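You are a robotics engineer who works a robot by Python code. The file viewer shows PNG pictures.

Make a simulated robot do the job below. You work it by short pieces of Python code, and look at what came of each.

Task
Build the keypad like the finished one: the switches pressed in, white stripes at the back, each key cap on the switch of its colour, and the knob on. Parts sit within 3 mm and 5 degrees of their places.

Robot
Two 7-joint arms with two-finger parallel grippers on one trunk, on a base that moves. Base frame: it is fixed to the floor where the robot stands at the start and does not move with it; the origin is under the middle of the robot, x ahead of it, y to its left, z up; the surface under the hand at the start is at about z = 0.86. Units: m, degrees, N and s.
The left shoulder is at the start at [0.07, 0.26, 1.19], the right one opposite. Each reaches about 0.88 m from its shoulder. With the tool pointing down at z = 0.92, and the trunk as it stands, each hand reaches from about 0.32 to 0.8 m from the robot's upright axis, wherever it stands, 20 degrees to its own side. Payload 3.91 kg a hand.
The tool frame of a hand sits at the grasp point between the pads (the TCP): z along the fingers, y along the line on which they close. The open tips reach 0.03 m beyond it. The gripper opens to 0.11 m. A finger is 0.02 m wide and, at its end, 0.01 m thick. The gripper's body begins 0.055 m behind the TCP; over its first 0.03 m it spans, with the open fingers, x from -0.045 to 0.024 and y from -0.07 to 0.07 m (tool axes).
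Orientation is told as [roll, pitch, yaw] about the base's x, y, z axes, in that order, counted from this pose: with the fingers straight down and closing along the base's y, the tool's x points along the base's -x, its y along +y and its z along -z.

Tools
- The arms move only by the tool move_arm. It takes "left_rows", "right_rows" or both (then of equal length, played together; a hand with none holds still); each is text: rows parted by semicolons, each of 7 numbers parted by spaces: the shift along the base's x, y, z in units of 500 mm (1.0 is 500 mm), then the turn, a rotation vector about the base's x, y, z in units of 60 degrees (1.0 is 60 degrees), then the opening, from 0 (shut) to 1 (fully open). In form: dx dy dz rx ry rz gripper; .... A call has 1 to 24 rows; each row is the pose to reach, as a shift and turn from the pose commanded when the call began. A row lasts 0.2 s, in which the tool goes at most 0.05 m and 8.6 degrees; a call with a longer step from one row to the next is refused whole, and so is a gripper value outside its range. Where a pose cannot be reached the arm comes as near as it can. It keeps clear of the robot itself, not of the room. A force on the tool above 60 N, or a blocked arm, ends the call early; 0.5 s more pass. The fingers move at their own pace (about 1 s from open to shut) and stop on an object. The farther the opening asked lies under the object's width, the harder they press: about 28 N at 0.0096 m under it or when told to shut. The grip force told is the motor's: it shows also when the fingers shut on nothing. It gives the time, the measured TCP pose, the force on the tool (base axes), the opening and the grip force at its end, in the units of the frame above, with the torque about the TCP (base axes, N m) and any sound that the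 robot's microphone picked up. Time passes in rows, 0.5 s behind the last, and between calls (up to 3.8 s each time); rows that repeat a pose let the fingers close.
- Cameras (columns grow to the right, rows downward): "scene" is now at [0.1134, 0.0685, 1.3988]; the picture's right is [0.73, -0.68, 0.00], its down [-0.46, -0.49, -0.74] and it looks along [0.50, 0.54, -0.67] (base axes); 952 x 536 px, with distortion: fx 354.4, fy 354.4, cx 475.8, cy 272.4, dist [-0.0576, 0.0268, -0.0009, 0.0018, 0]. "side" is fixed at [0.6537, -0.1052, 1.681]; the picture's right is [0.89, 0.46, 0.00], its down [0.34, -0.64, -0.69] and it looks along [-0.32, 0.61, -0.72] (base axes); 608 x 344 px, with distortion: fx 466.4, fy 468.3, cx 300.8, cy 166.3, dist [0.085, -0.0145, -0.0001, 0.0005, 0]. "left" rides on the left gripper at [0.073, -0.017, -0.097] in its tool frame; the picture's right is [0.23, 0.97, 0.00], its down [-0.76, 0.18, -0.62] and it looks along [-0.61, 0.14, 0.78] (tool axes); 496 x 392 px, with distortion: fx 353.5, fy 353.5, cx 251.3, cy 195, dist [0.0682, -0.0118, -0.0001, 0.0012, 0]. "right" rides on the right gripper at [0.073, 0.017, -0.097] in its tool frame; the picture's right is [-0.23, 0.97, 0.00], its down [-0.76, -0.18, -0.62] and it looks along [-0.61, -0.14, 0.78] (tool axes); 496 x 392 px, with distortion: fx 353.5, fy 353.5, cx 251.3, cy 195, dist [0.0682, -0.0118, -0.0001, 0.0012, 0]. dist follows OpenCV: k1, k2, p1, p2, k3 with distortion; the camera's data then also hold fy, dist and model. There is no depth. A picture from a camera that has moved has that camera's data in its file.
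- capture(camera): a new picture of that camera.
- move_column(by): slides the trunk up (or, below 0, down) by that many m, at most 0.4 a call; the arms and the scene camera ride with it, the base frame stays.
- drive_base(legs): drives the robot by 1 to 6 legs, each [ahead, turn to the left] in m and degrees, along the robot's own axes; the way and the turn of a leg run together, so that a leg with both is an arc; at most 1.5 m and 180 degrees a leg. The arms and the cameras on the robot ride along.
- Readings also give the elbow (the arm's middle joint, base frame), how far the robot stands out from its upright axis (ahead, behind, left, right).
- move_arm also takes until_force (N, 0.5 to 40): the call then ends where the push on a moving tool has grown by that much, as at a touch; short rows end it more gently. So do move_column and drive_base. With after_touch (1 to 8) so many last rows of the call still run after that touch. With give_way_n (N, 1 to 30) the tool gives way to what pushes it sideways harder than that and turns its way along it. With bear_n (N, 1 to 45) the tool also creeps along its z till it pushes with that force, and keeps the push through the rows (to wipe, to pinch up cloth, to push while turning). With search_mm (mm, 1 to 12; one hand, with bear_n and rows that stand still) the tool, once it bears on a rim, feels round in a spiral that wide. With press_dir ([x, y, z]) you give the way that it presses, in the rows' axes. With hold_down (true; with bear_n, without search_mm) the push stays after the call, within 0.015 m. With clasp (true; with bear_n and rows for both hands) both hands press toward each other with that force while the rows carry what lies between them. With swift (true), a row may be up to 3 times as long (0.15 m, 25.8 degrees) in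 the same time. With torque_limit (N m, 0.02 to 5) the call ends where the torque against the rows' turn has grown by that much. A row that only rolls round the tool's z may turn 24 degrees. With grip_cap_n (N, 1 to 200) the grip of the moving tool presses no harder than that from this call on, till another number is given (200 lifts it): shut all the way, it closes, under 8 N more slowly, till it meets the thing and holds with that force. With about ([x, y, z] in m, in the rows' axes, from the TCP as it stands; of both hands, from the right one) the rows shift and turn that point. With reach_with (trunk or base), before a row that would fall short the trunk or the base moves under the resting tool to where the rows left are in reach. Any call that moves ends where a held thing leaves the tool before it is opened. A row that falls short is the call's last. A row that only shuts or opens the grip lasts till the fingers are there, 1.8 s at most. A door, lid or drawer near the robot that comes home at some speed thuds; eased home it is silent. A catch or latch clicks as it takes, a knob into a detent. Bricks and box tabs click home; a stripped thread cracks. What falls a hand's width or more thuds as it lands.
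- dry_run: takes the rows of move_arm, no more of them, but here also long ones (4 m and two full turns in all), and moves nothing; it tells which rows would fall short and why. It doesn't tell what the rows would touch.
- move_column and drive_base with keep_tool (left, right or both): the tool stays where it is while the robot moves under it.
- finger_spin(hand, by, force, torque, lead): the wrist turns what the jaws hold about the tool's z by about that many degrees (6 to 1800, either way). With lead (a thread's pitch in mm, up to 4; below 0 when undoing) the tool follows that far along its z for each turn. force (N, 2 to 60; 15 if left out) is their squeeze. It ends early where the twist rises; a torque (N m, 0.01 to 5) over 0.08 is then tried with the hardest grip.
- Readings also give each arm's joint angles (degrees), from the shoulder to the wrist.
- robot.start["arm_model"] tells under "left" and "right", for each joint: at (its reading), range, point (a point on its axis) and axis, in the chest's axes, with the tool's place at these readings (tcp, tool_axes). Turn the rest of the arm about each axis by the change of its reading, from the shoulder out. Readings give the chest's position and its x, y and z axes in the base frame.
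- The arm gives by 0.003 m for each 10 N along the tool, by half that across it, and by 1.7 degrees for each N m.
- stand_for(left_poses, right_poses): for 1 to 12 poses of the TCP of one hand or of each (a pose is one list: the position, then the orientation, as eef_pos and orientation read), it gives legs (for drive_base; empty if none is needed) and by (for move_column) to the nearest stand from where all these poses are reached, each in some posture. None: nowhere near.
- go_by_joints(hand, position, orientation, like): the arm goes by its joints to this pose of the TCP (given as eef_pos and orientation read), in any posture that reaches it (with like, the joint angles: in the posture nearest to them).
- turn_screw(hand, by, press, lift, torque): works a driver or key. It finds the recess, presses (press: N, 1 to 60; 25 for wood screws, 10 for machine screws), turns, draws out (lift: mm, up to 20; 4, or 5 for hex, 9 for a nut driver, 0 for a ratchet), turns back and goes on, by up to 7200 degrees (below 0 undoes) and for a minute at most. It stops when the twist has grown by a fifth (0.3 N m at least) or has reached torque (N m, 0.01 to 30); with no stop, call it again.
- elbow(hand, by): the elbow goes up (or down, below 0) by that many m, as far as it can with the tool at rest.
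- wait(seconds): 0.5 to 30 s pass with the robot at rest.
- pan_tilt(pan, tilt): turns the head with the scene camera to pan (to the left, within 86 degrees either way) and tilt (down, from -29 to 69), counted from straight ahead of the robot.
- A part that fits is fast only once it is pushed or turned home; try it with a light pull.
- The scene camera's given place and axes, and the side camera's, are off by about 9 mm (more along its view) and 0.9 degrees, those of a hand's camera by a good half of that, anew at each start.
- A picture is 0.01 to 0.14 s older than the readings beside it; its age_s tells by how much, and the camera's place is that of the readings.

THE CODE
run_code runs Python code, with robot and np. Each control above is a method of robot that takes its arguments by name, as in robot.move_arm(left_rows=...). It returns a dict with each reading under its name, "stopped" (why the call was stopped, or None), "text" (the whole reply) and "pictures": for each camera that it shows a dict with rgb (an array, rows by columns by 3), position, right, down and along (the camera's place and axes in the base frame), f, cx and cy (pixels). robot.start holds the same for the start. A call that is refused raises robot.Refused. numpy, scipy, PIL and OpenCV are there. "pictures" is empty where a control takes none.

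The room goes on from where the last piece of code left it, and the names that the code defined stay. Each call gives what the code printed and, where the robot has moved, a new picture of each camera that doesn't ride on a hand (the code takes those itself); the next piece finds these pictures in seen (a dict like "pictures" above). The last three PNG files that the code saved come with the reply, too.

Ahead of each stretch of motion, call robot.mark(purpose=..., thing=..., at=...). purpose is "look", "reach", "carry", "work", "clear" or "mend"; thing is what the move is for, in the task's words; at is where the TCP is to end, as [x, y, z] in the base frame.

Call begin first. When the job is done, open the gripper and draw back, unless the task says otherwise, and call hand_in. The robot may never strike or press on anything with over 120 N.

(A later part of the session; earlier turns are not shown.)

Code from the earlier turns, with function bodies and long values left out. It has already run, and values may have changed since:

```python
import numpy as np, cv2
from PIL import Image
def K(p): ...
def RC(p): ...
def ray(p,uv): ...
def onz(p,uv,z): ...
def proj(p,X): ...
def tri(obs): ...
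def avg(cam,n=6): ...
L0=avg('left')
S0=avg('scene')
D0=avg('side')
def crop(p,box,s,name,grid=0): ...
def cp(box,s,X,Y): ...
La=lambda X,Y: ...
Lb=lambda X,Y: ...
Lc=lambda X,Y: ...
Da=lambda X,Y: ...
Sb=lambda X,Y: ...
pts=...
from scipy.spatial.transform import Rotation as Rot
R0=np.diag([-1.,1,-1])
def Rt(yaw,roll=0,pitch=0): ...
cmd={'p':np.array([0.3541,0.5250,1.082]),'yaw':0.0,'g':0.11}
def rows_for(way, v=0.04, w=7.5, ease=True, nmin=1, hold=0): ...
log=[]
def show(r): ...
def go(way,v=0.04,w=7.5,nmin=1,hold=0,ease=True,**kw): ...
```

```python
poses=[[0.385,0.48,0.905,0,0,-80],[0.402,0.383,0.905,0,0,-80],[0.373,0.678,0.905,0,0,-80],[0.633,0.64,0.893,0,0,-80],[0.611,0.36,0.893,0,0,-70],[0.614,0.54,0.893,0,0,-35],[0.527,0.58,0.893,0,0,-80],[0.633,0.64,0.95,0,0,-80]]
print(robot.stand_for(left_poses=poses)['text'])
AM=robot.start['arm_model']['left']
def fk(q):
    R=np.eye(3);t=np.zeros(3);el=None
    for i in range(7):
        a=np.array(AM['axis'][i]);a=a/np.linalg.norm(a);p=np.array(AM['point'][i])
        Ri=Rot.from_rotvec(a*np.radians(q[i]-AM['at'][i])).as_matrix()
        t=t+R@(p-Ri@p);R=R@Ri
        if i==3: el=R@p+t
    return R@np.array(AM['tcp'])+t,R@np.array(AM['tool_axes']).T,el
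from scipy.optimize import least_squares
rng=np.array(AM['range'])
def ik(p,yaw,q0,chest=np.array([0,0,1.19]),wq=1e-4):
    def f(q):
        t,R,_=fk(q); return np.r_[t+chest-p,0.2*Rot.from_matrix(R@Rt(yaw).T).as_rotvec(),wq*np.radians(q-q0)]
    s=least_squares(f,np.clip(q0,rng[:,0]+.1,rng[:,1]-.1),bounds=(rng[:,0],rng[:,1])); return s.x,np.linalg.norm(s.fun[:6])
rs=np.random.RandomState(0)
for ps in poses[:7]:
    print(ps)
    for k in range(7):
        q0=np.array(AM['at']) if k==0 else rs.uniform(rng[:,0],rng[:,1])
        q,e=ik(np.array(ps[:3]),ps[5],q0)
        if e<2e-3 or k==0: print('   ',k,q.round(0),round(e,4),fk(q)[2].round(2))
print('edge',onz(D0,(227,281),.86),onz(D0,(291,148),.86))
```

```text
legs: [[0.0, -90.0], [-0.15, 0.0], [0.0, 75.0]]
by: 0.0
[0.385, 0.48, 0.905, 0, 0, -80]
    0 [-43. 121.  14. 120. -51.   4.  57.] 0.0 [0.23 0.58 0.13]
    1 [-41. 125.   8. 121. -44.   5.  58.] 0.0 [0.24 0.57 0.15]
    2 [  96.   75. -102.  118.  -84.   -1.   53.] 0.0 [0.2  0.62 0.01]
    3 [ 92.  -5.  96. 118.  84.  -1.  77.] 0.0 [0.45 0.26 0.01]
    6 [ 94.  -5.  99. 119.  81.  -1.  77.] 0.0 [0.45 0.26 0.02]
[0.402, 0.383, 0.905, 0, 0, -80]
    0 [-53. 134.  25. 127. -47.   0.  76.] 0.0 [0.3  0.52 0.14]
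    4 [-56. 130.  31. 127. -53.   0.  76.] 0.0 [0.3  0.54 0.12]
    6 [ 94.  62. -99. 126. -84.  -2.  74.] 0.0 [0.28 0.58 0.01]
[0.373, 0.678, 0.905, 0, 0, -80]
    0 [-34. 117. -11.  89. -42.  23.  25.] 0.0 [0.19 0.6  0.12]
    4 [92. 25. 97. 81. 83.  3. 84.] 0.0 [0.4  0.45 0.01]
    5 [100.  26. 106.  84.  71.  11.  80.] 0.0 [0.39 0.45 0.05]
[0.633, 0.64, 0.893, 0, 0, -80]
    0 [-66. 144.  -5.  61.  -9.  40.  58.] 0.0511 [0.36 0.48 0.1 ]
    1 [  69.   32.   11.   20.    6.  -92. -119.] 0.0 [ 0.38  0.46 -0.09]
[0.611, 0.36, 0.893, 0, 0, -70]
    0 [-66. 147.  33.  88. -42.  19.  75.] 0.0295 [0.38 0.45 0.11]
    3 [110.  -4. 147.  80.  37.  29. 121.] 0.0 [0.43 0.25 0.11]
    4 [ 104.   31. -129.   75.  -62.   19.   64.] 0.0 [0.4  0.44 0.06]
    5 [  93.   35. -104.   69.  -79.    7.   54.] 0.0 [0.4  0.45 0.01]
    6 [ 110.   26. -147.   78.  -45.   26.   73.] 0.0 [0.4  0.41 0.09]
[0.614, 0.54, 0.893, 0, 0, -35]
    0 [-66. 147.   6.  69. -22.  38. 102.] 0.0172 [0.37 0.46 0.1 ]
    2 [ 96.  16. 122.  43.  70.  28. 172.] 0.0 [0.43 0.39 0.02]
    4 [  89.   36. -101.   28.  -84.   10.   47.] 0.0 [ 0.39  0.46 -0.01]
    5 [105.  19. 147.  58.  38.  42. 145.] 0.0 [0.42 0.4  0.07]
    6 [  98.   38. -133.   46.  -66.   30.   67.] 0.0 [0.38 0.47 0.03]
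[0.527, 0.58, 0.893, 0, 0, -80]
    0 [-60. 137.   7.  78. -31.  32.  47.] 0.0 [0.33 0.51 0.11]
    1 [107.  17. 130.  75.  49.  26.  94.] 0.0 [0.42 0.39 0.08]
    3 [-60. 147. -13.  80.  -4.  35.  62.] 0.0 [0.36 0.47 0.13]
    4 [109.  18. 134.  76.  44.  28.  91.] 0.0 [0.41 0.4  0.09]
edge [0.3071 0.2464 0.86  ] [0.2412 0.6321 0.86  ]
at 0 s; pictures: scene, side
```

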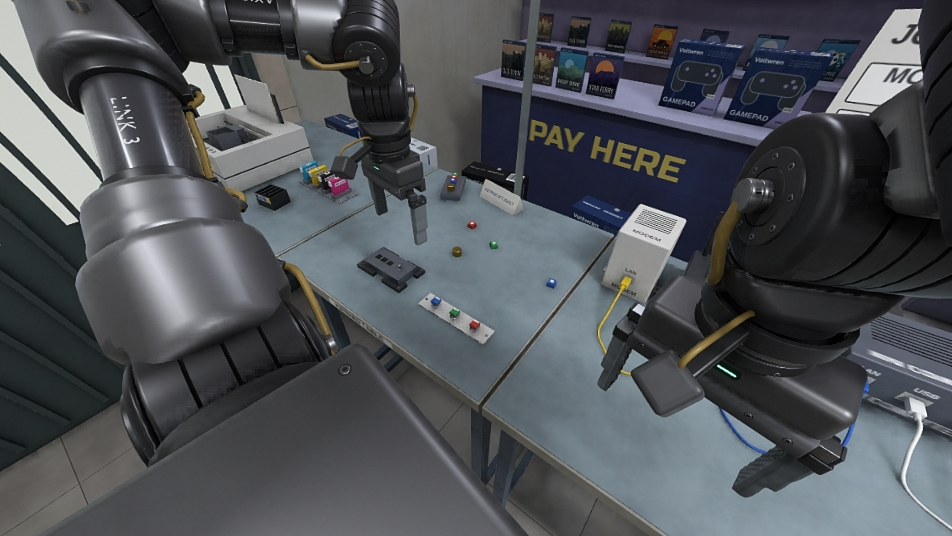

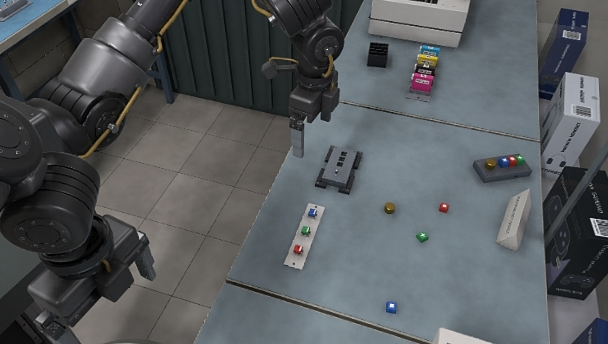

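```python
allp=poses+[[0.611,0.36,0.95,0,0,-70],[0.402,0.383,0.96,0,0,-80],[0.38,0.64,0.96,0,0,-80]]
for dz in [0,-.05,-.1,-.15,-.2,-.25]:
    print('dz',dz)
    for ps in allp:
        q,e=ik(np.array(ps[:3]),ps[5],np.array(AM['at']),chest=np.array([0,0,1.19+dz]))
        print('   ',ps[:3],q.round(0),round(e,4))
```

```text
dz 0
    [0.385, 0.48, 0.905] [-43. 121.  14. 120. -51.   4.  57.] 0.0
    [0.402, 0.383, 0.905] [-53. 134.  25. 127. -47.   0.  76.] 0.0
    [0.373, 0.678, 0.905] [-34. 117. -11.  89. -42.  23.  25.] 0.0
    [0.633, 0.64, 0.893] [-66. 144.  -5.  61.  -9.  40.  58.] 0.0511
    [0.611, 0.36, 0.893] [-66. 147.  33.  88. -42.  19.  75.] 0.0295
    [0.614, 0.54, 0.893] [-66. 147.   6.  69. -22.  38. 102.] 0.0172
    [0.527, 0.58, 0.893] [-60. 137.   7.  78. -31.  32.  47.] 0.0
    [0.633, 0.64, 0.95] [-66. 147.  -9.  53.  -6.  52.  61.] 0.0282
    [0.611, 0.36, 0.95] [-66. 147.  45.  82. -58.  23.  68.] 0.0119
    [0.402, 0.383, 0.96] [-44. 133.  26. 129. -52.   8.  77.] 0.0
    [0.38, 0.64, 0.96] [-24. 119.  -8.  97. -53.  22.  29.] 0.0
dz -0.05
    [0.385, 0.48, 0.905] [-35. 119.  17. 122. -60.   9.  58.] 0.0
    [0.402, 0.383, 0.905] [-44. 133.  26. 129. -51.   7.  77.] 0.0
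    [0.373, 0.678, 0.905] [-25. 120. -14.  90. -47.  26.  24.] 0.0
    [0.633, 0.64, 0.893] [-66. 146.  -8.  54.  -6.  51.  60.] 0.0306
    [0.611, 0.36, 0.893] [-66. 147.  43.  83. -56.  23.  69.] 0.0135
    [0.614, 0.54, 0.893] [-66. 147.  15.  60. -39.  45.  90.] 0.0005
    [0.527, 0.58, 0.893] [-53. 138.   5.  80. -35.  35.  45.] 0.0
    [0.633, 0.64, 0.95] [-66. 147.  -9.  44.  -6.  63.  60.] 0.0145
    [0.611, 0.36, 0.95] [-66. 147.  55.  77. -72.  24.  62.] 0.0045
    [0.402, 0.383, 0.96] [-35. 133.  26. 129. -55.  16.  78.] 0.0
    [0.38, 0.64, 0.96] [-18. 122. -10.  97. -56.  27.  27.] 0.0
dz -0.1
    [0.385, 0.48, 0.905] [-25. 122.  14. 122. -62.  16.  58.] 0.0
    [0.402, 0.383, 0.905] [-41. 128.  37. 129. -64.  15.  77.] 0.0
    [0.373, 0.678, 0.905] [-20. 124. -16.  90. -51.  31.  23.] 0.0
    [0.633, 0.64, 0.893] [-66. 147.  -9.  45.  -6.  62.  60.] 0.016
    [0.611, 0.36, 0.893] [-66. 147.  53.  78. -70.  24.  63.] 0.0051
    [0.614, 0.54, 0.893] [-62. 147.  19.  58. -51.  47.  82.] 0.0
    [0.527, 0.58, 0.893] [-47. 140.   3.  80. -38.  39.  44.] 0.0
    [0.633, 0.64, 0.95] [-66. 147. -16.  35.  12.  74.  75.] 0.0075
    [0.611, 0.36, 0.95] [-65. 147.  64.  72. -84.  23.  56.] 0.0041
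    [0.402, 0.383, 0.96] [-28. 135.  27. 128. -58.  24.  77.] 0.0
    [0.38, 0.64, 0.96] [-14. 127. -11.  95. -59.  33.  26.] 0.0
dz -0.15
    [0.385, 0.48, 0.905] [-19. 125.  15. 121. -66.  24.  57.] 0.0
    [0.402, 0.383, 0.905] [-29. 134.  27. 128. -58.  23.  77.] 0.0
    [0.373, 0.678, 0.905] [-16. 128. -18.  89. -53.  37.  22.] 0.0
    [0.633, 0.64, 0.893] [-66. 147. -15.  36.  10.  73.  73.] 0.0084
    [0.611, 0.36, 0.893] [-66. 147.  64.  72. -84.  23.  56.] 0.0033
    [0.614, 0.54, 0.893] [-66. 147.  37.  43. -78.  42.  59.] 0.0007
    [0.527, 0.58, 0.893] [-42. 142.   0.  79. -40.  45.  42.] 0.0
    [0.633, 0.64, 0.95] [-66. 147. -15.  26.  13.  84.  77.] 0.003
    [0.611, 0.36, 0.95] [-59. 147.  61.  73. -84.  27.  56.] 0.013
    [0.402, 0.383, 0.96] [-21. 136.  27. 126. -61.  32.  74.] 0.0
    [0.38, 0.64, 0.96] [-12. 132. -13.  93. -60.  40.  24.] 0.0
dz -0.2
    [0.385, 0.48, 0.905] [-13. 128.  15. 119. -69.  31.  54.] 0.0
    [0.402, 0.383, 0.905] [-22. 136.  27. 126. -60.  31.  75.] 0.0
    [0.373, 0.678, 0.905] [-14. 134. -20.  87. -52.  44.  20.] 0.0
    [0.633, 0.64, 0.893] [-66. 147. -15.  27.  14.  82.  78.] 0.0032
    [0.611, 0.36, 0.893] [-60. 147.  61.  73. -84.  27.  56.] 0.0116
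    [0.614, 0.54, 0.893] [-61. 147.  39.  42. -84.  41.  56.] 0.0093
    [0.527, 0.58, 0.893] [-38. 146.  -3.  77. -41.  51.  41.] 0.0
    [0.633, 0.64, 0.95] [-66. 147. -13.  17.  10.  92.  75.] 0.0052
    [0.611, 0.36, 0.95] [-53. 147.  58.  74. -84.  31.  55.] 0.0243
    [0.402, 0.383, 0.96] [-16. 139.  28. 121. -63.  40.  71.] 0.0
    [0.38, 0.64, 0.96] [-11. 140. -17.  90. -57.  49.  22.] 0.0
dz -0.25
    [0.385, 0.48, 0.905] [ -9. 133.  14. 115. -71.  39.  51.] 0.0
    [0.402, 0.383, 0.905] [-16. 139.  28. 122. -63.  40.  71.] 0.0
    [0.373, 0.678, 0.905] [-14. 141. -25.  84. -49.  53.  20.] 0.0
    [0.633, 0.64, 0.893] [-66. 147. -13.  18.  10.  91.  75.] 0.0045
    [0.611, 0.36, 0.893] [-53. 147.  59.  74. -84.  31.  55.] 0.0226
    [0.614, 0.54, 0.893] [-54. 147.  35.  45. -84.  43.  57.] 0.0207
    [0.527, 0.58, 0.893] [-36. 147.   1.  71. -54.  56.  31.] 0.0
    [0.633, 0.64, 0.95] [-66. 147. -12.   8.   9. 100.  74.] 0.0137
    [0.611, 0.36, 0.95] [-47. 147.  57.  74. -84.  34.  55.] 0.0378
    [0.402, 0.383, 0.96] [-12. 144.  27. 116. -66.  48.  65.] 0.0
    [0.38, 0.64, 0.96] [-12. 147. -22.  85. -52.  58.  21.] 0.0
at 0 s; pictures: none, as the robot has not moved
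```

```python
for th in [-15,-20,-25,-30]:
  for dz in [0,-.07]:
    print('turn',th,'dz',dz)
    Rz=Rot.from_euler('z',-th,degrees=True).as_matrix()
    for ps in allp:
        q,e=ik(Rz@np.array(ps[:3]),ps[5]-th,np.array(AM['at']),chest=np.array([0,0,1.19+dz]))
        print('   ',ps[:3],q.round(0),round(e,4))
im=D0['rgb'].copy(); im=(255*(im/255.)**0.6).astype(np.uint8)
im=cv2.resize(im,None,fx=2,fy=2,interpolation=cv2.INTER_CUBIC)
for z in [0.0,0.25]:
    for a in range(0,360,5):
        u=proj(D0,[0.284*np.cos(np.radians(a)),0.284*np.sin(np.radians(a)),z])[0]
        cv2.circle(im,tuple((u*2).astype(int).tolist()),2,(255,255*int(z>0),0),-1)
Image.fromarray(im).save('a.png')
im=S0['rgb'].copy(); im=(255*(im/255.)**0.5).astype(np.uint8)
Image.fromarray(im[250:,250:750]).resize((1500,858),Image.BICUBIC).save('b.png')
```

```text
turn -15 dz 0
    [0.385, 0.48, 0.905] [  5. 114. -42. 127. -47.   0.  52.] 0.0
    [0.402, 0.383, 0.905] [-24. 107.   2. 137. -63.  -5.  74.] 0.0
    [0.373, 0.678, 0.905] [ -1. 118. -65.  94. -24.  25.  27.] 0.0
    [0.633, 0.64, 0.893] [-66. 127. -13.  52. -10.  50.  53.] 0.0059
    [0.611, 0.36, 0.893] [-57. 134.  17.  95. -41.  19.  77.] 0.0
    [0.614, 0.54, 0.893] [-56. 123.   7.  73. -41.  31.  87.] 0.0
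    [0.527, 0.58, 0.893] [-34. 114. -11.  86. -44.  23.  36.] 0.0
    [0.633, 0.64, 0.95] [-59. 128. -14.  51. -19.  56.  46.] 0.0
    [0.611, 0.36, 0.95] [-48. 134.  16.  97. -46.  23.  76.] 0.0
    [0.402, 0.383, 0.96] [-10. 104.   5. 140. -76.   5.  77.] 0.0
    [0.38, 0.64, 0.96] [  9. 124. -60. 102. -37.  24.  28.] 0.0
turn -15 dz -0.07
    [0.385, 0.48, 0.905] [ 16. 120. -39. 130. -57.  10.  53.] 0.0
    [0.402, 0.383, 0.905] [ -7. 107.   3. 140. -75.   8.  78.] 0.0
    [0.373, 0.678, 0.905] [  8. 125. -63.  95. -35.  30.  23.] 0.0
    [0.633, 0.64, 0.893] [-57. 128. -16.  51. -19.  57.  46.] 0.0
    [0.611, 0.36, 0.893] [-47. 134.  16.  97. -48.  24.  76.] 0.0
    [0.614, 0.54, 0.893] [-45. 125.   3.  74. -49.  35.  84.] 0.0
    [0.527, 0.58, 0.893] [-22. 118. -16.  88. -50.  27.  35.] 0.0
    [0.633, 0.64, 0.95] [-51. 131. -21.  52. -20.  62.  46.] 0.0
    [0.611, 0.36, 0.95] [-39. 136.  15.  97. -52.  30.  74.] 0.0
    [0.402, 0.383, 0.96] [  2. 110.   7. 140. -79.  19.  78.] 0.0
    [0.38, 0.64, 0.96] [ 15. 129. -55. 102. -48.  30.  24.] 0.0
turn -20 dz 0
    [0.385, 0.48, 0.905] [ 11. 120. -58. 128. -38.  -0.  49.] 0.0
    [0.402, 0.383, 0.905] [  2. 108. -29. 139. -59.  -6.  72.] 0.0
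    [0.373, 0.678, 0.905] [  5. 120. -80.  94. -16.  26.  28.] 0.0
    [0.633, 0.64, 0.893] [-62. 119. -13.  51. -18.  51.  45.] 0.0
    [0.611, 0.36, 0.893] [-51. 126.  13.  99. -44.  16.  76.] 0.0
    [0.614, 0.54, 0.893] [-46. 115.   1.  75. -46.  28.  83.] 0.0
    [0.527, 0.58, 0.893] [-17. 112. -31.  88. -42.  22.  35.] 0.0
    [0.633, 0.64, 0.95] [-51. 122. -21.  54. -22.  54.  42.] 0.0
    [0.611, 0.36, 0.95] [-41. 126.  12. 100. -51.  20.  75.] 0.0
    [0.402, 0.383, 0.96] [ 13. 112. -27. 142. -65.   4.  75.] 0.0
    [0.38, 0.64, 0.96] [ 15. 127. -73. 102. -31.  25.  27.] 0.0
turn -20 dz -0.07
    [0.385, 0.48, 0.905] [ 24. 126. -54. 131. -51.  10.  50.] 0.0
    [0.402, 0.383, 0.905] [ 15. 114. -26. 142. -66.   7.  75.] 0.0
    [0.373, 0.678, 0.905] [ 14. 127. -76.  95. -30.  31.  23.] 0.0
    [0.633, 0.64, 0.893] [-49. 123. -22.  54. -22.  55.  42.] 0.0
    [0.611, 0.36, 0.893] [-40. 126.  11. 100. -52.  21.  74.] 0.0
    [0.614, 0.54, 0.893] [-34. 118.  -4.  76. -54.  32.  80.] 0.0
    [0.527, 0.58, 0.893] [ -7. 118. -34.  90. -48.  27.  34.] 0.0
    [0.633, 0.64, 0.95] [-43. 126. -29.  54. -23.  60.  41.] 0.0
    [0.611, 0.36, 0.95] [-32. 128.  11. 100. -57.  27.  73.] 0.0
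    [0.402, 0.383, 0.96] [ 22. 117. -19. 142. -72.  18.  76.] 0.0
    [0.38, 0.64, 0.96] [ 21. 132. -67. 102. -44.  31.  22.] 0.0
turn -25 dz 0
    [0.385, 0.48, 0.905] [ 18. 124. -73. 129. -31.  -0.  46.] 0.0
    [0.402, 0.383, 0.905] [ 11. 116. -50. 140. -46.  -8.  68.] 0.0
    [0.373, 0.678, 0.905] [ 13. 121. -94.  93. -11.  27.  28.] 0.0
    [0.633, 0.64, 0.893] [-53. 113. -21.  53. -21.  50.  41.] 0.0
    [0.611, 0.36, 0.893] [-42. 117.   7. 101. -49.  12.  73.] 0.0
    [0.614, 0.54, 0.893] [-30. 108. -11.  76. -52.  24.  77.] 0.0
    [0.527, 0.58, 0.893] [ -7. 115. -51.  90. -31.  24.  38.] 0.0
    [0.633, 0.64, 0.95] [-41. 117. -30.  55. -25.  53.  38.] 0.0
    [0.611, 0.36, 0.95] [-31. 117.   7. 103. -59.  16.  71.] 0.0
    [0.402, 0.383, 0.96] [ 21. 121. -46. 143. -55.   2.  70.] 0.0
    [0.38, 0.64, 0.96] [ 22. 129. -86. 102. -28.  26.  25.] 0.0
turn -25 dz -0.07
    [0.385, 0.48, 0.905] [ 31. 131. -67. 131. -47.  10.  47.] 0.0
    [0.402, 0.383, 0.905] [ 24. 122. -45. 143. -57.   5.  71.] 0.0
    [0.373, 0.678, 0.905] [ 22. 129. -88.  94. -27.  32.  21.] 0.0
    [0.633, 0.64, 0.893] [-39. 117. -32.  55. -25.  54.  38.] 0.0
    [0.611, 0.36, 0.893] [-29. 117.   6. 103. -59.  18.  71.] 0.0
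    [0.614, 0.54, 0.893] [-18. 112. -17.  77. -59.  28.  75.] 0.0
    [0.527, 0.58, 0.893] [  2. 120. -52.  92. -40.  29.  35.] 0.0
    [0.633, 0.64, 0.95] [-33. 122. -38.  56. -26.  59.  38.] 0.0
    [0.611, 0.36, 0.95] [-21. 121.   4. 103. -64.  24.  70.] 0.0
    [0.402, 0.383, 0.96] [ 32. 125. -37. 143. -66.  17.  72.] 0.0
    [0.38, 0.64, 0.96] [ 26. 135. -78. 101. -42.  32.  20.] 0.0
turn -30 dz 0
    [0.385, 0.48, 0.905] [ 25. 128. -87. 128. -27.   1.  42.] 0.0
    [0.402, 0.383, 0.905] [ 18. 121. -66. 140. -38.  -9.  62.] 0.0
    [0.373, 0.678, 0.905] [  25.  123. -108.   91.  -11.   29.   25.] 0.0
    [0.633, 0.64, 0.893] [-39. 107. -35.  53. -23.  49.  37.] 0.0
    [0.611, 0.36, 0.893] [-24. 107.  -4. 103. -58.   9.  69.] 0.0
    [0.614, 0.54, 0.893] [ -9. 108. -38.  78. -46.  26.  79.] 0.0
    [0.527, 0.58, 0.893] [  0. 117. -69.  91. -21.  26.  40.] 0.0
    [0.633, 0.64, 0.95] [-27. 112. -44.  55. -26.  52.  35.] 0.0
    [0.611, 0.36, 0.95] [-12. 104.  -1. 104. -74.  10.  67.] 0.0
    [0.402, 0.383, 0.96] [ 30. 127. -61. 143. -50.   1.  66.] 0.0
    [0.38, 0.64, 0.96] [ 30. 132. -96. 100. -28.  27.  22.] 0.0
turn -30 dz -0.07
    [0.385, 0.48, 0.905] [ 38. 136. -77. 130. -47.  10.  43.] 0.0
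    [0.402, 0.383, 0.905] [ 32. 128. -59. 144. -53.   4.  66.] 0.0
    [0.373, 0.678, 0.905] [ 30. 131. -99.  92. -27.  33.  18.] 0.0
    [0.633, 0.64, 0.893] [-26. 113. -45.  56. -27.  53.  35.] 0.0
    [0.611, 0.36, 0.893] [-11. 111.  -8. 105. -66.  15.  69.] 0.0
    [0.614, 0.54, 0.893] [ -1. 114. -39.  80. -54.  30.  76.] 0.0
    [0.527, 0.58, 0.893] [  9. 123. -67.  93. -33.  30.  36.] 0.0
    [0.633, 0.64, 0.95] [-21. 119. -50.  56. -27.  59.  35.] 0.0
    [0.611, 0.36, 0.95] [ -5. 115.  -8. 105. -70.  21.  68.] 0.0
    [0.402, 0.383, 0.96] [ 40. 132. -49. 144. -64.  17.  68.] 0.0
    [0.38, 0.64, 0.96] [ 32. 138. -87.  99. -42.  33.  17.] 0.0
at 0 s; pictures: a.png, b.png
```

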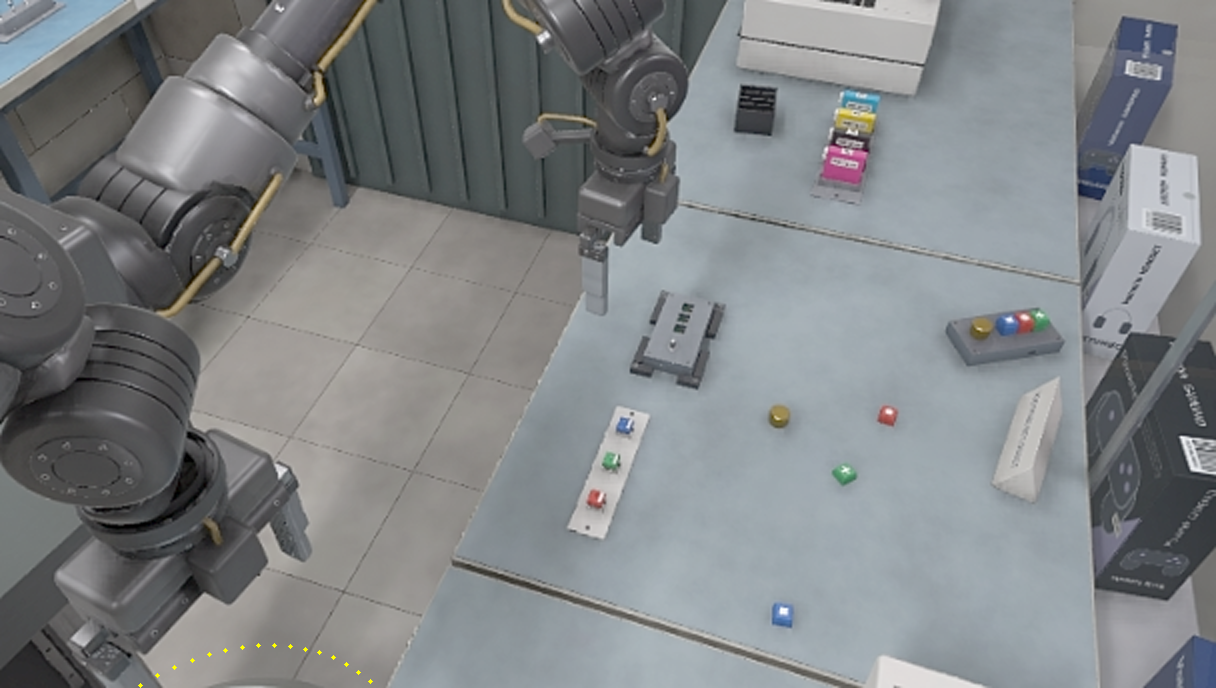

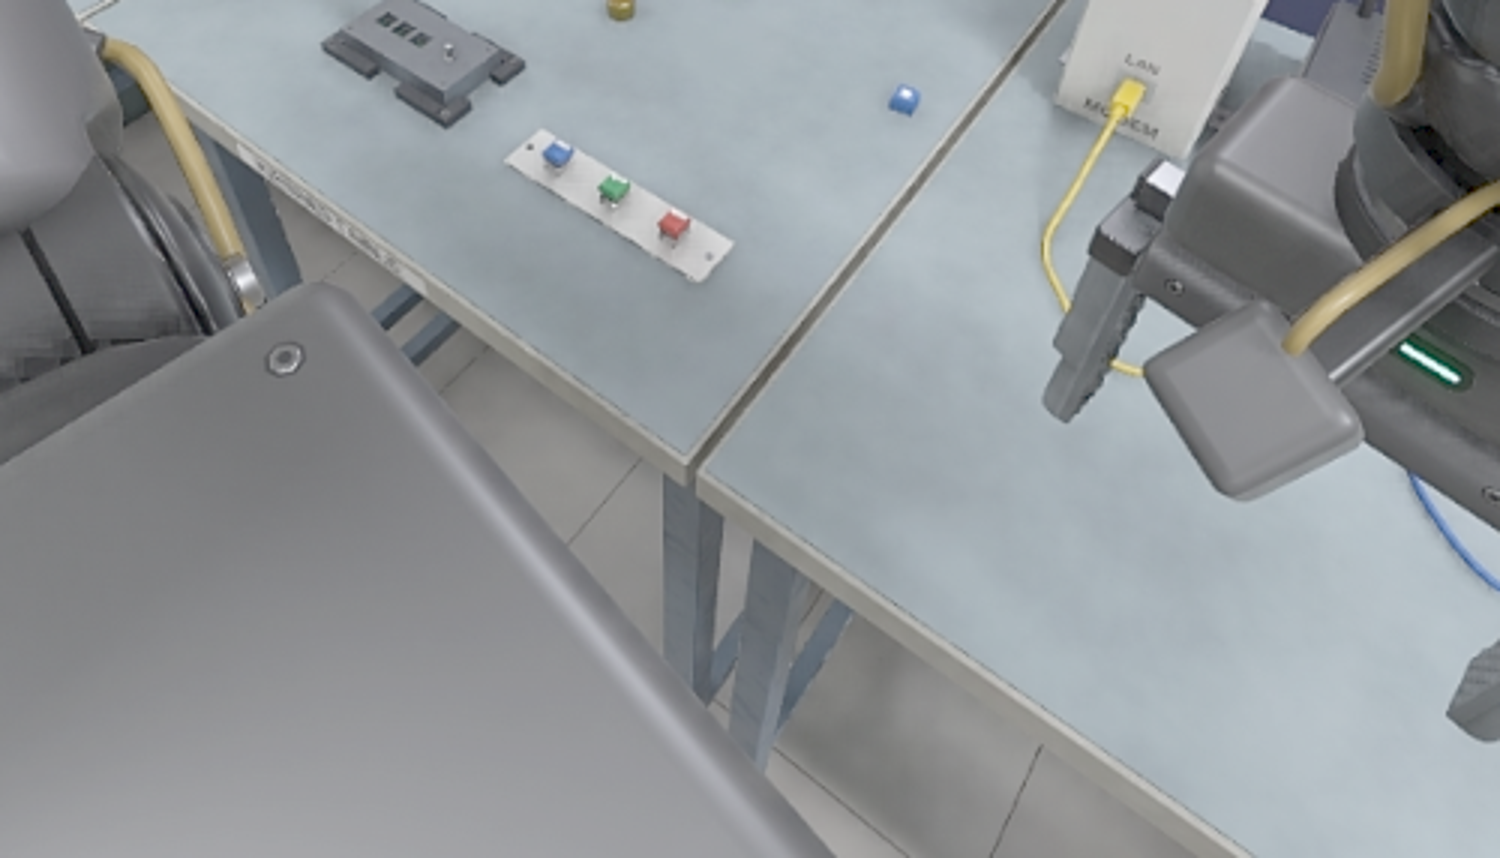

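```python
robot.mark(purpose='reach',thing='blue switch',at=[0.385,0.48,0.905])
r=robot.drive_base(legs=[[0,-22]],keep_tool='left')
print(r['text'])
L1=avg('left')
print({a:b for a,b in L1.items() if a!='rgb'})
crop(L1,(0,0,496,392),2,'a.png')
```

```text
clock: 4.0
left_eef_pos: [0.3536, 0.5248, 1.0815]
left_orientation: [0.0, 0.1, 0.0]
left_ft_force: [-0.2, -0.7, -0.6]
left_wrist_torque: [-0.03, 0.0, 0.01]
left_grip_width: 0.11
left_grip_force: 0.1
left_joint angles: [50.2, 132.6, -49.7, 124.4, -81.9, 25.8, 114.9]
left_elbow: [0.1165, 0.5517, 1.3575]
right_eef_pos: [0.3079, -0.0734, 1.1389]
right_orientation: [-0.1, 0.1, -22.0]
right_ft_force: [0.2, -0.3, -0.4]
right_wrist_torque: [0.04, 0.01, -0.01]
right_grip_width: 0.1101
right_grip_force: 0.1
right_joint angles: [123.0, -6.1, -76.9, 113.4, -83.7, 33.5, -144.6]
right_elbow: [0.2838, -0.3195, 1.397]
trunk travel left (down, up): [-0.7, 0.24]
robot x, y, heading: [0.0012, -0.0014, -22.0]
stands out: [0.463, 0.284, 0.688, 0.323]
chest position: [-0.0007, 0.0006, 1.1898]
chest axes: [[0.9281, -0.3722, -0.0001], [0.3722, 0.9281, -0.0003], [0.0002, 0.0003, 1.0]]
head pan, tilt: [47.1, 42.3]
{'position': array([0.2792, 0.5072, 1.1785]), 'right': array([-0.2258,  0.9742,  0.0029]), 'down': array([0.7639, 0.1752, 0.6212]), 'along': array([ 0.6046,  0.1425, -0.7837]), 'f': 353.5, 'cx': 251.3, 'cy': 195.0, 'fy': 353.5, 'dist': array([ 0.0682, -0.0118, -0.0001,  0.0012,  0.    ]), 'model': 'radial', 'age_s': 0.021}
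at 4 s; pictures: scene, side, a.png
```

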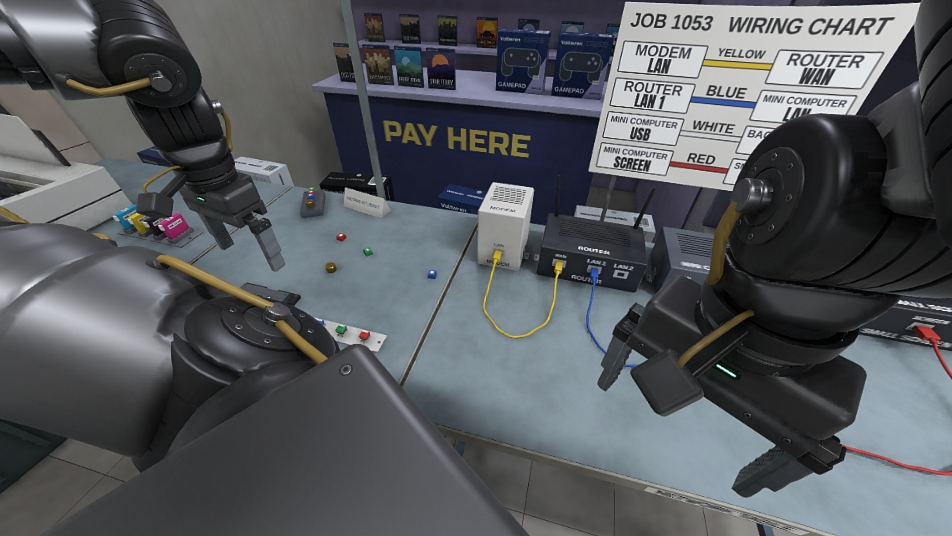

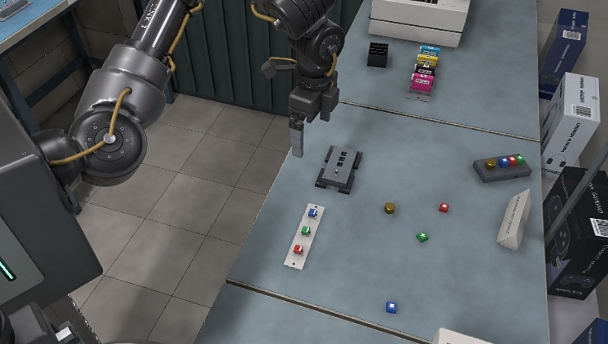

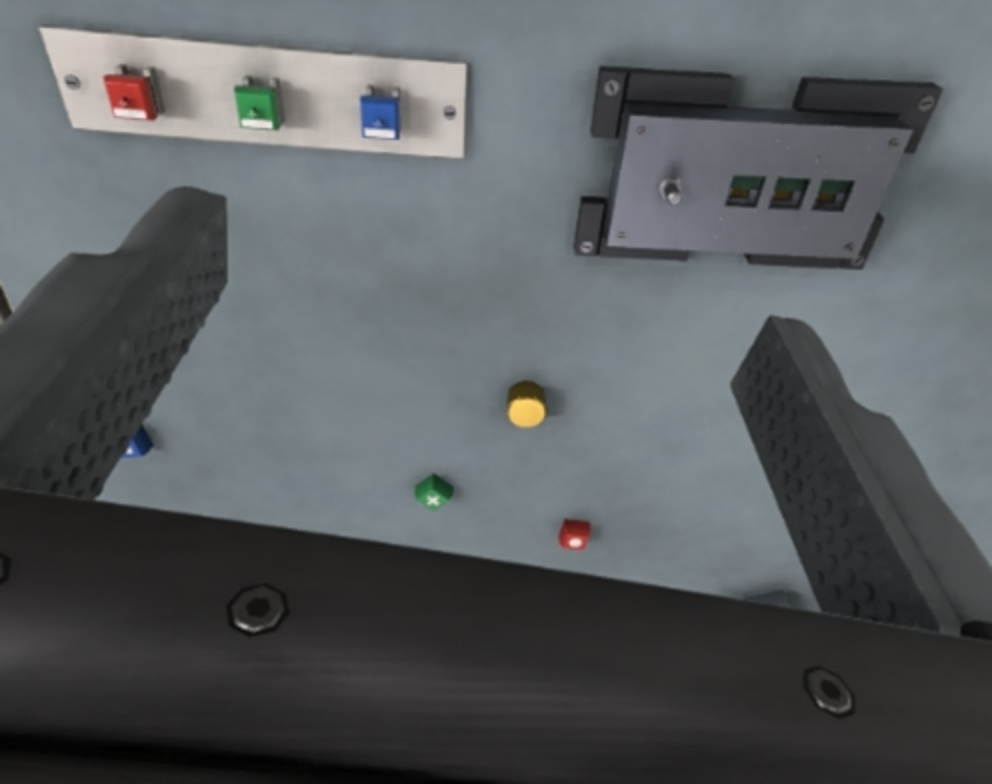

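```python
def gray(p): return cv2.cvtColor(p['rgb'],cv2.COLOR_RGB2GRAY)
uv0=np.array([La(135,227),La(1269,321),Lb(259,244),Lb(1254,295),Lb(177,706),Lc(246,612),Lc(888,805)],np.float32)
uv1,st,_=cv2.calcOpticalFlowPyrLK(gray(L0),gray(L1),uv0[:,None],None,winSize=(15,15),maxLevel=2)
for a,b,z in zip(uv0,uv1[:,0],[.861,.861,.879,.879,.879,.872,.872]):
    print(b-a,(onz(L1,b,z)-onz(L0,a,z))*1000)
cmd.update(p=np.array([0.353,0.5248,1.0817]))
for p,y in [((0.385,0.48,0.905),-80),((0.402,0.383,0.905),-80),((0.373,0.678,0.905),-80),((0.633,0.64,0.893),-80),((0.611,0.36,0.893),-70),((0.614,0.54,0.893),-35)]:
    d=(np.array(p)-cmd['p'])/.5
    print(robot.dry_run(left_rows='%f %f %f 0 0 %f 0.4'%(*d,y/60))['text'])
```

```text
[-1.3877  3.2726] [-2.0846 -0.5977  0.    ]
[-1.6813  2.8628] [-1.4702 -0.5548  0.    ]
[-1.8643  2.627 ] [-1.366  -0.3681  0.    ]
[-2.6583  2.7516] [-0.6616 -0.1277  0.    ]
[-1.6837  2.2675] [-1.2196 -0.6893  0.    ]
[-0.8875  2.1286] [-1.2022 -1.1755  0.    ]
[-0.8954  1.8838] [-0.7434 -1.2371  0.    ]
every row is in reach
every row is in reach
every row is in reach
every row is in reach
every row is in reach
every row is in reach
at 4 s; pictures: scene, side
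```

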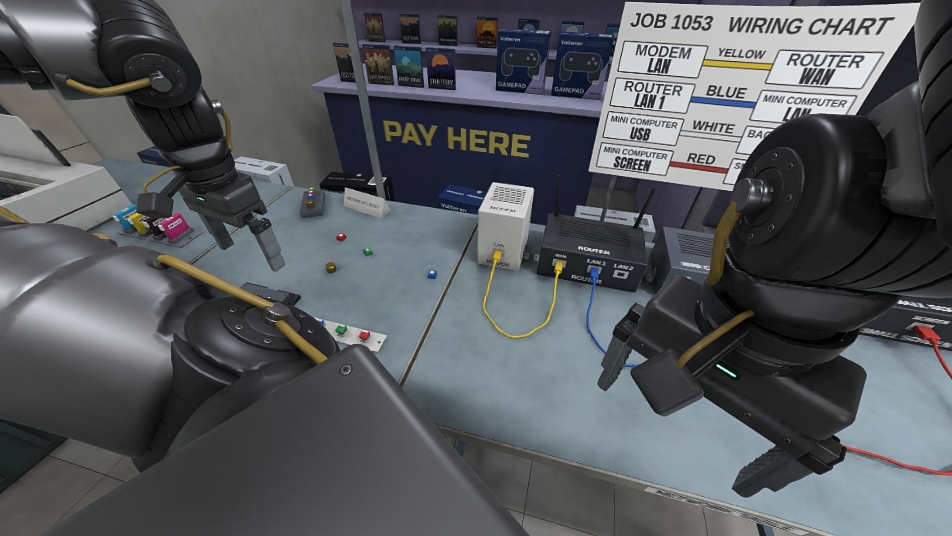

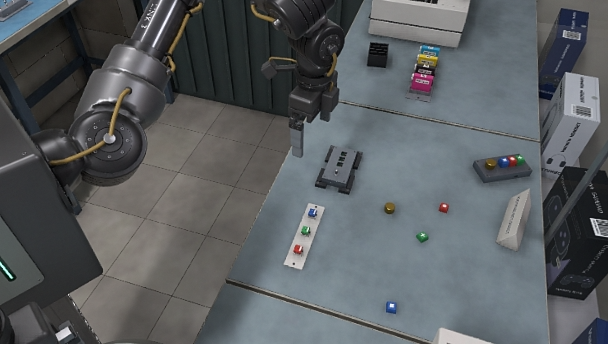

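```python
robot.mark(purpose='reach',thing='blue switch',at=[0.385,0.48,0.905])
r=go([((0.385,0.480,0.955),-80.3,0.036)])
views={}
def look(name,n=6,s=2):
    p=avg('left',n); p['cmd']=dict(cmd); p['eef']=np.array(log[-1][1]['left_eef_pos']); p['ori']=np.array(log[-1][1]['left_orientation']); p['w']=log[-1][1]['left_grip_width']; views[name]=p
    print(name,'cam',p['position'],p['along'])
    crop(p,(0,0,496,392),s,'a.png',20); return p
L2=look('L2')
print(r['pictures'].keys())
```

```text
t 6.8 stop None pos [0.3856, 0.4813, 0.9554] ori [-0.1, 0.1, -80.5] F [-0.1, -0.7, 0.2] T [0.01, -0.01, 0.0] w 0.0355 gf 0.1 j [42.2, 120.5, -63.9, 130.4, -62.8, 6.1, 48.2]
L2 cam [0.3562 0.5493 1.0514] [ 0.2397 -0.5732 -0.7836]
dict_keys([])
at 7 s; pictures: scene, side, a.png
```

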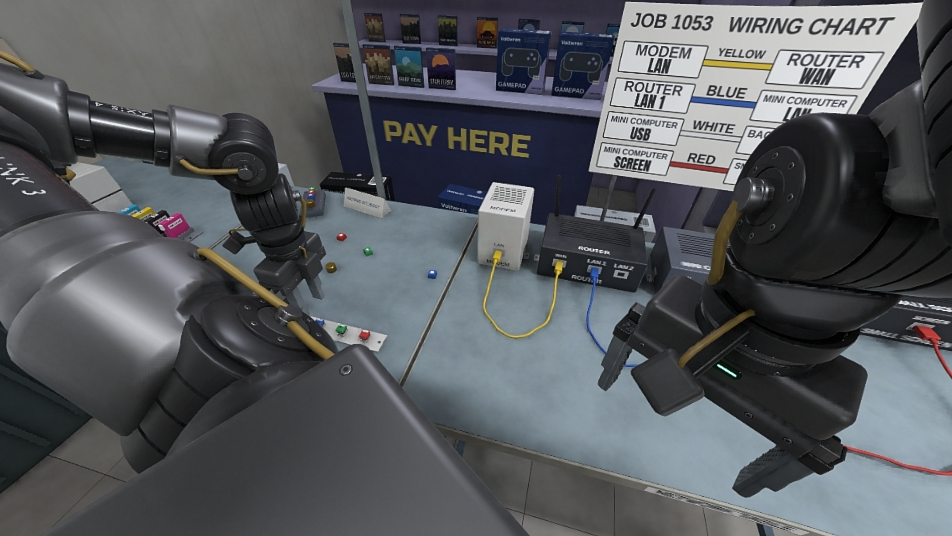

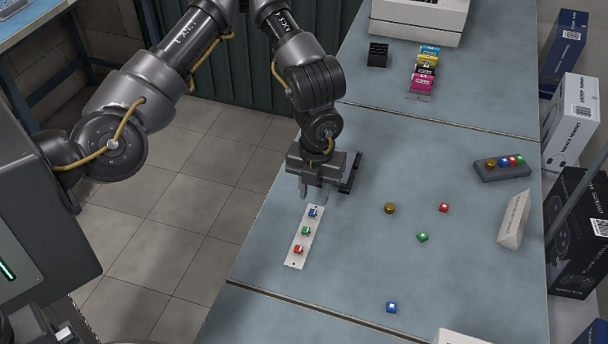

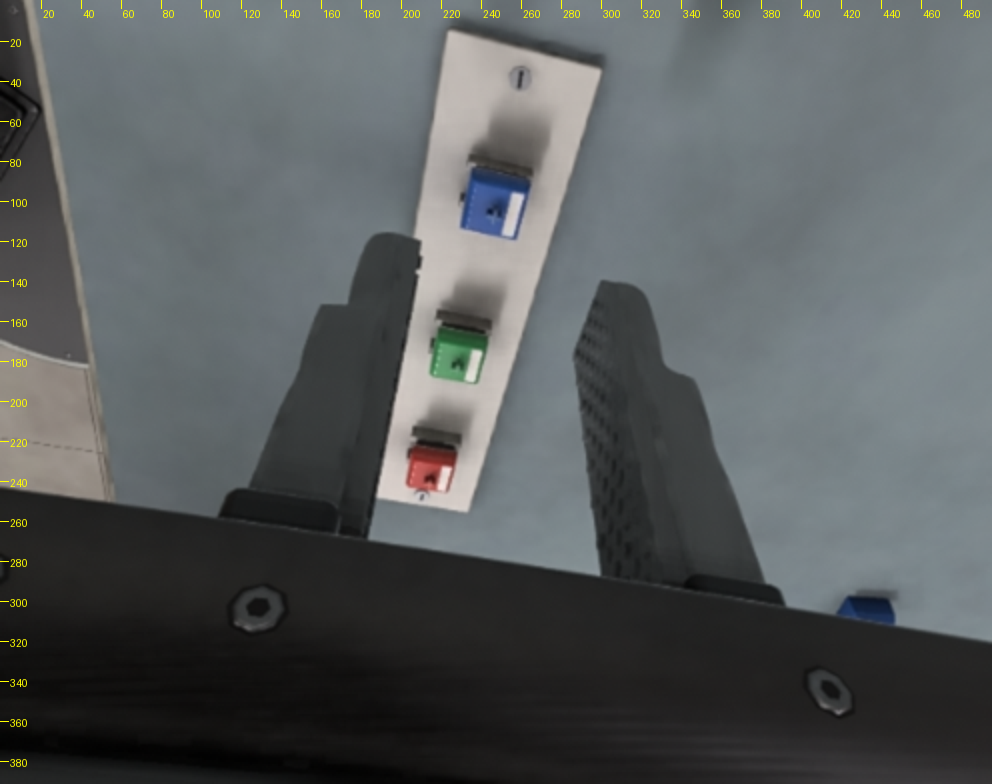

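```python
crop(L2,(200,5,310,130),9,'a.png',10)
crop(L2,(165,105,345,265),7,'b.png',10)
def gam(p,g): 
    q=dict(p); q['rgb']=(255*(p['rgb']/255.)**g).astype(np.uint8); return q
crop(gam(L1,.7),(60,80,440,220),4,'c.png',10)
```

```text
at 7 s; pictures: a.png, b.png, c.png
```

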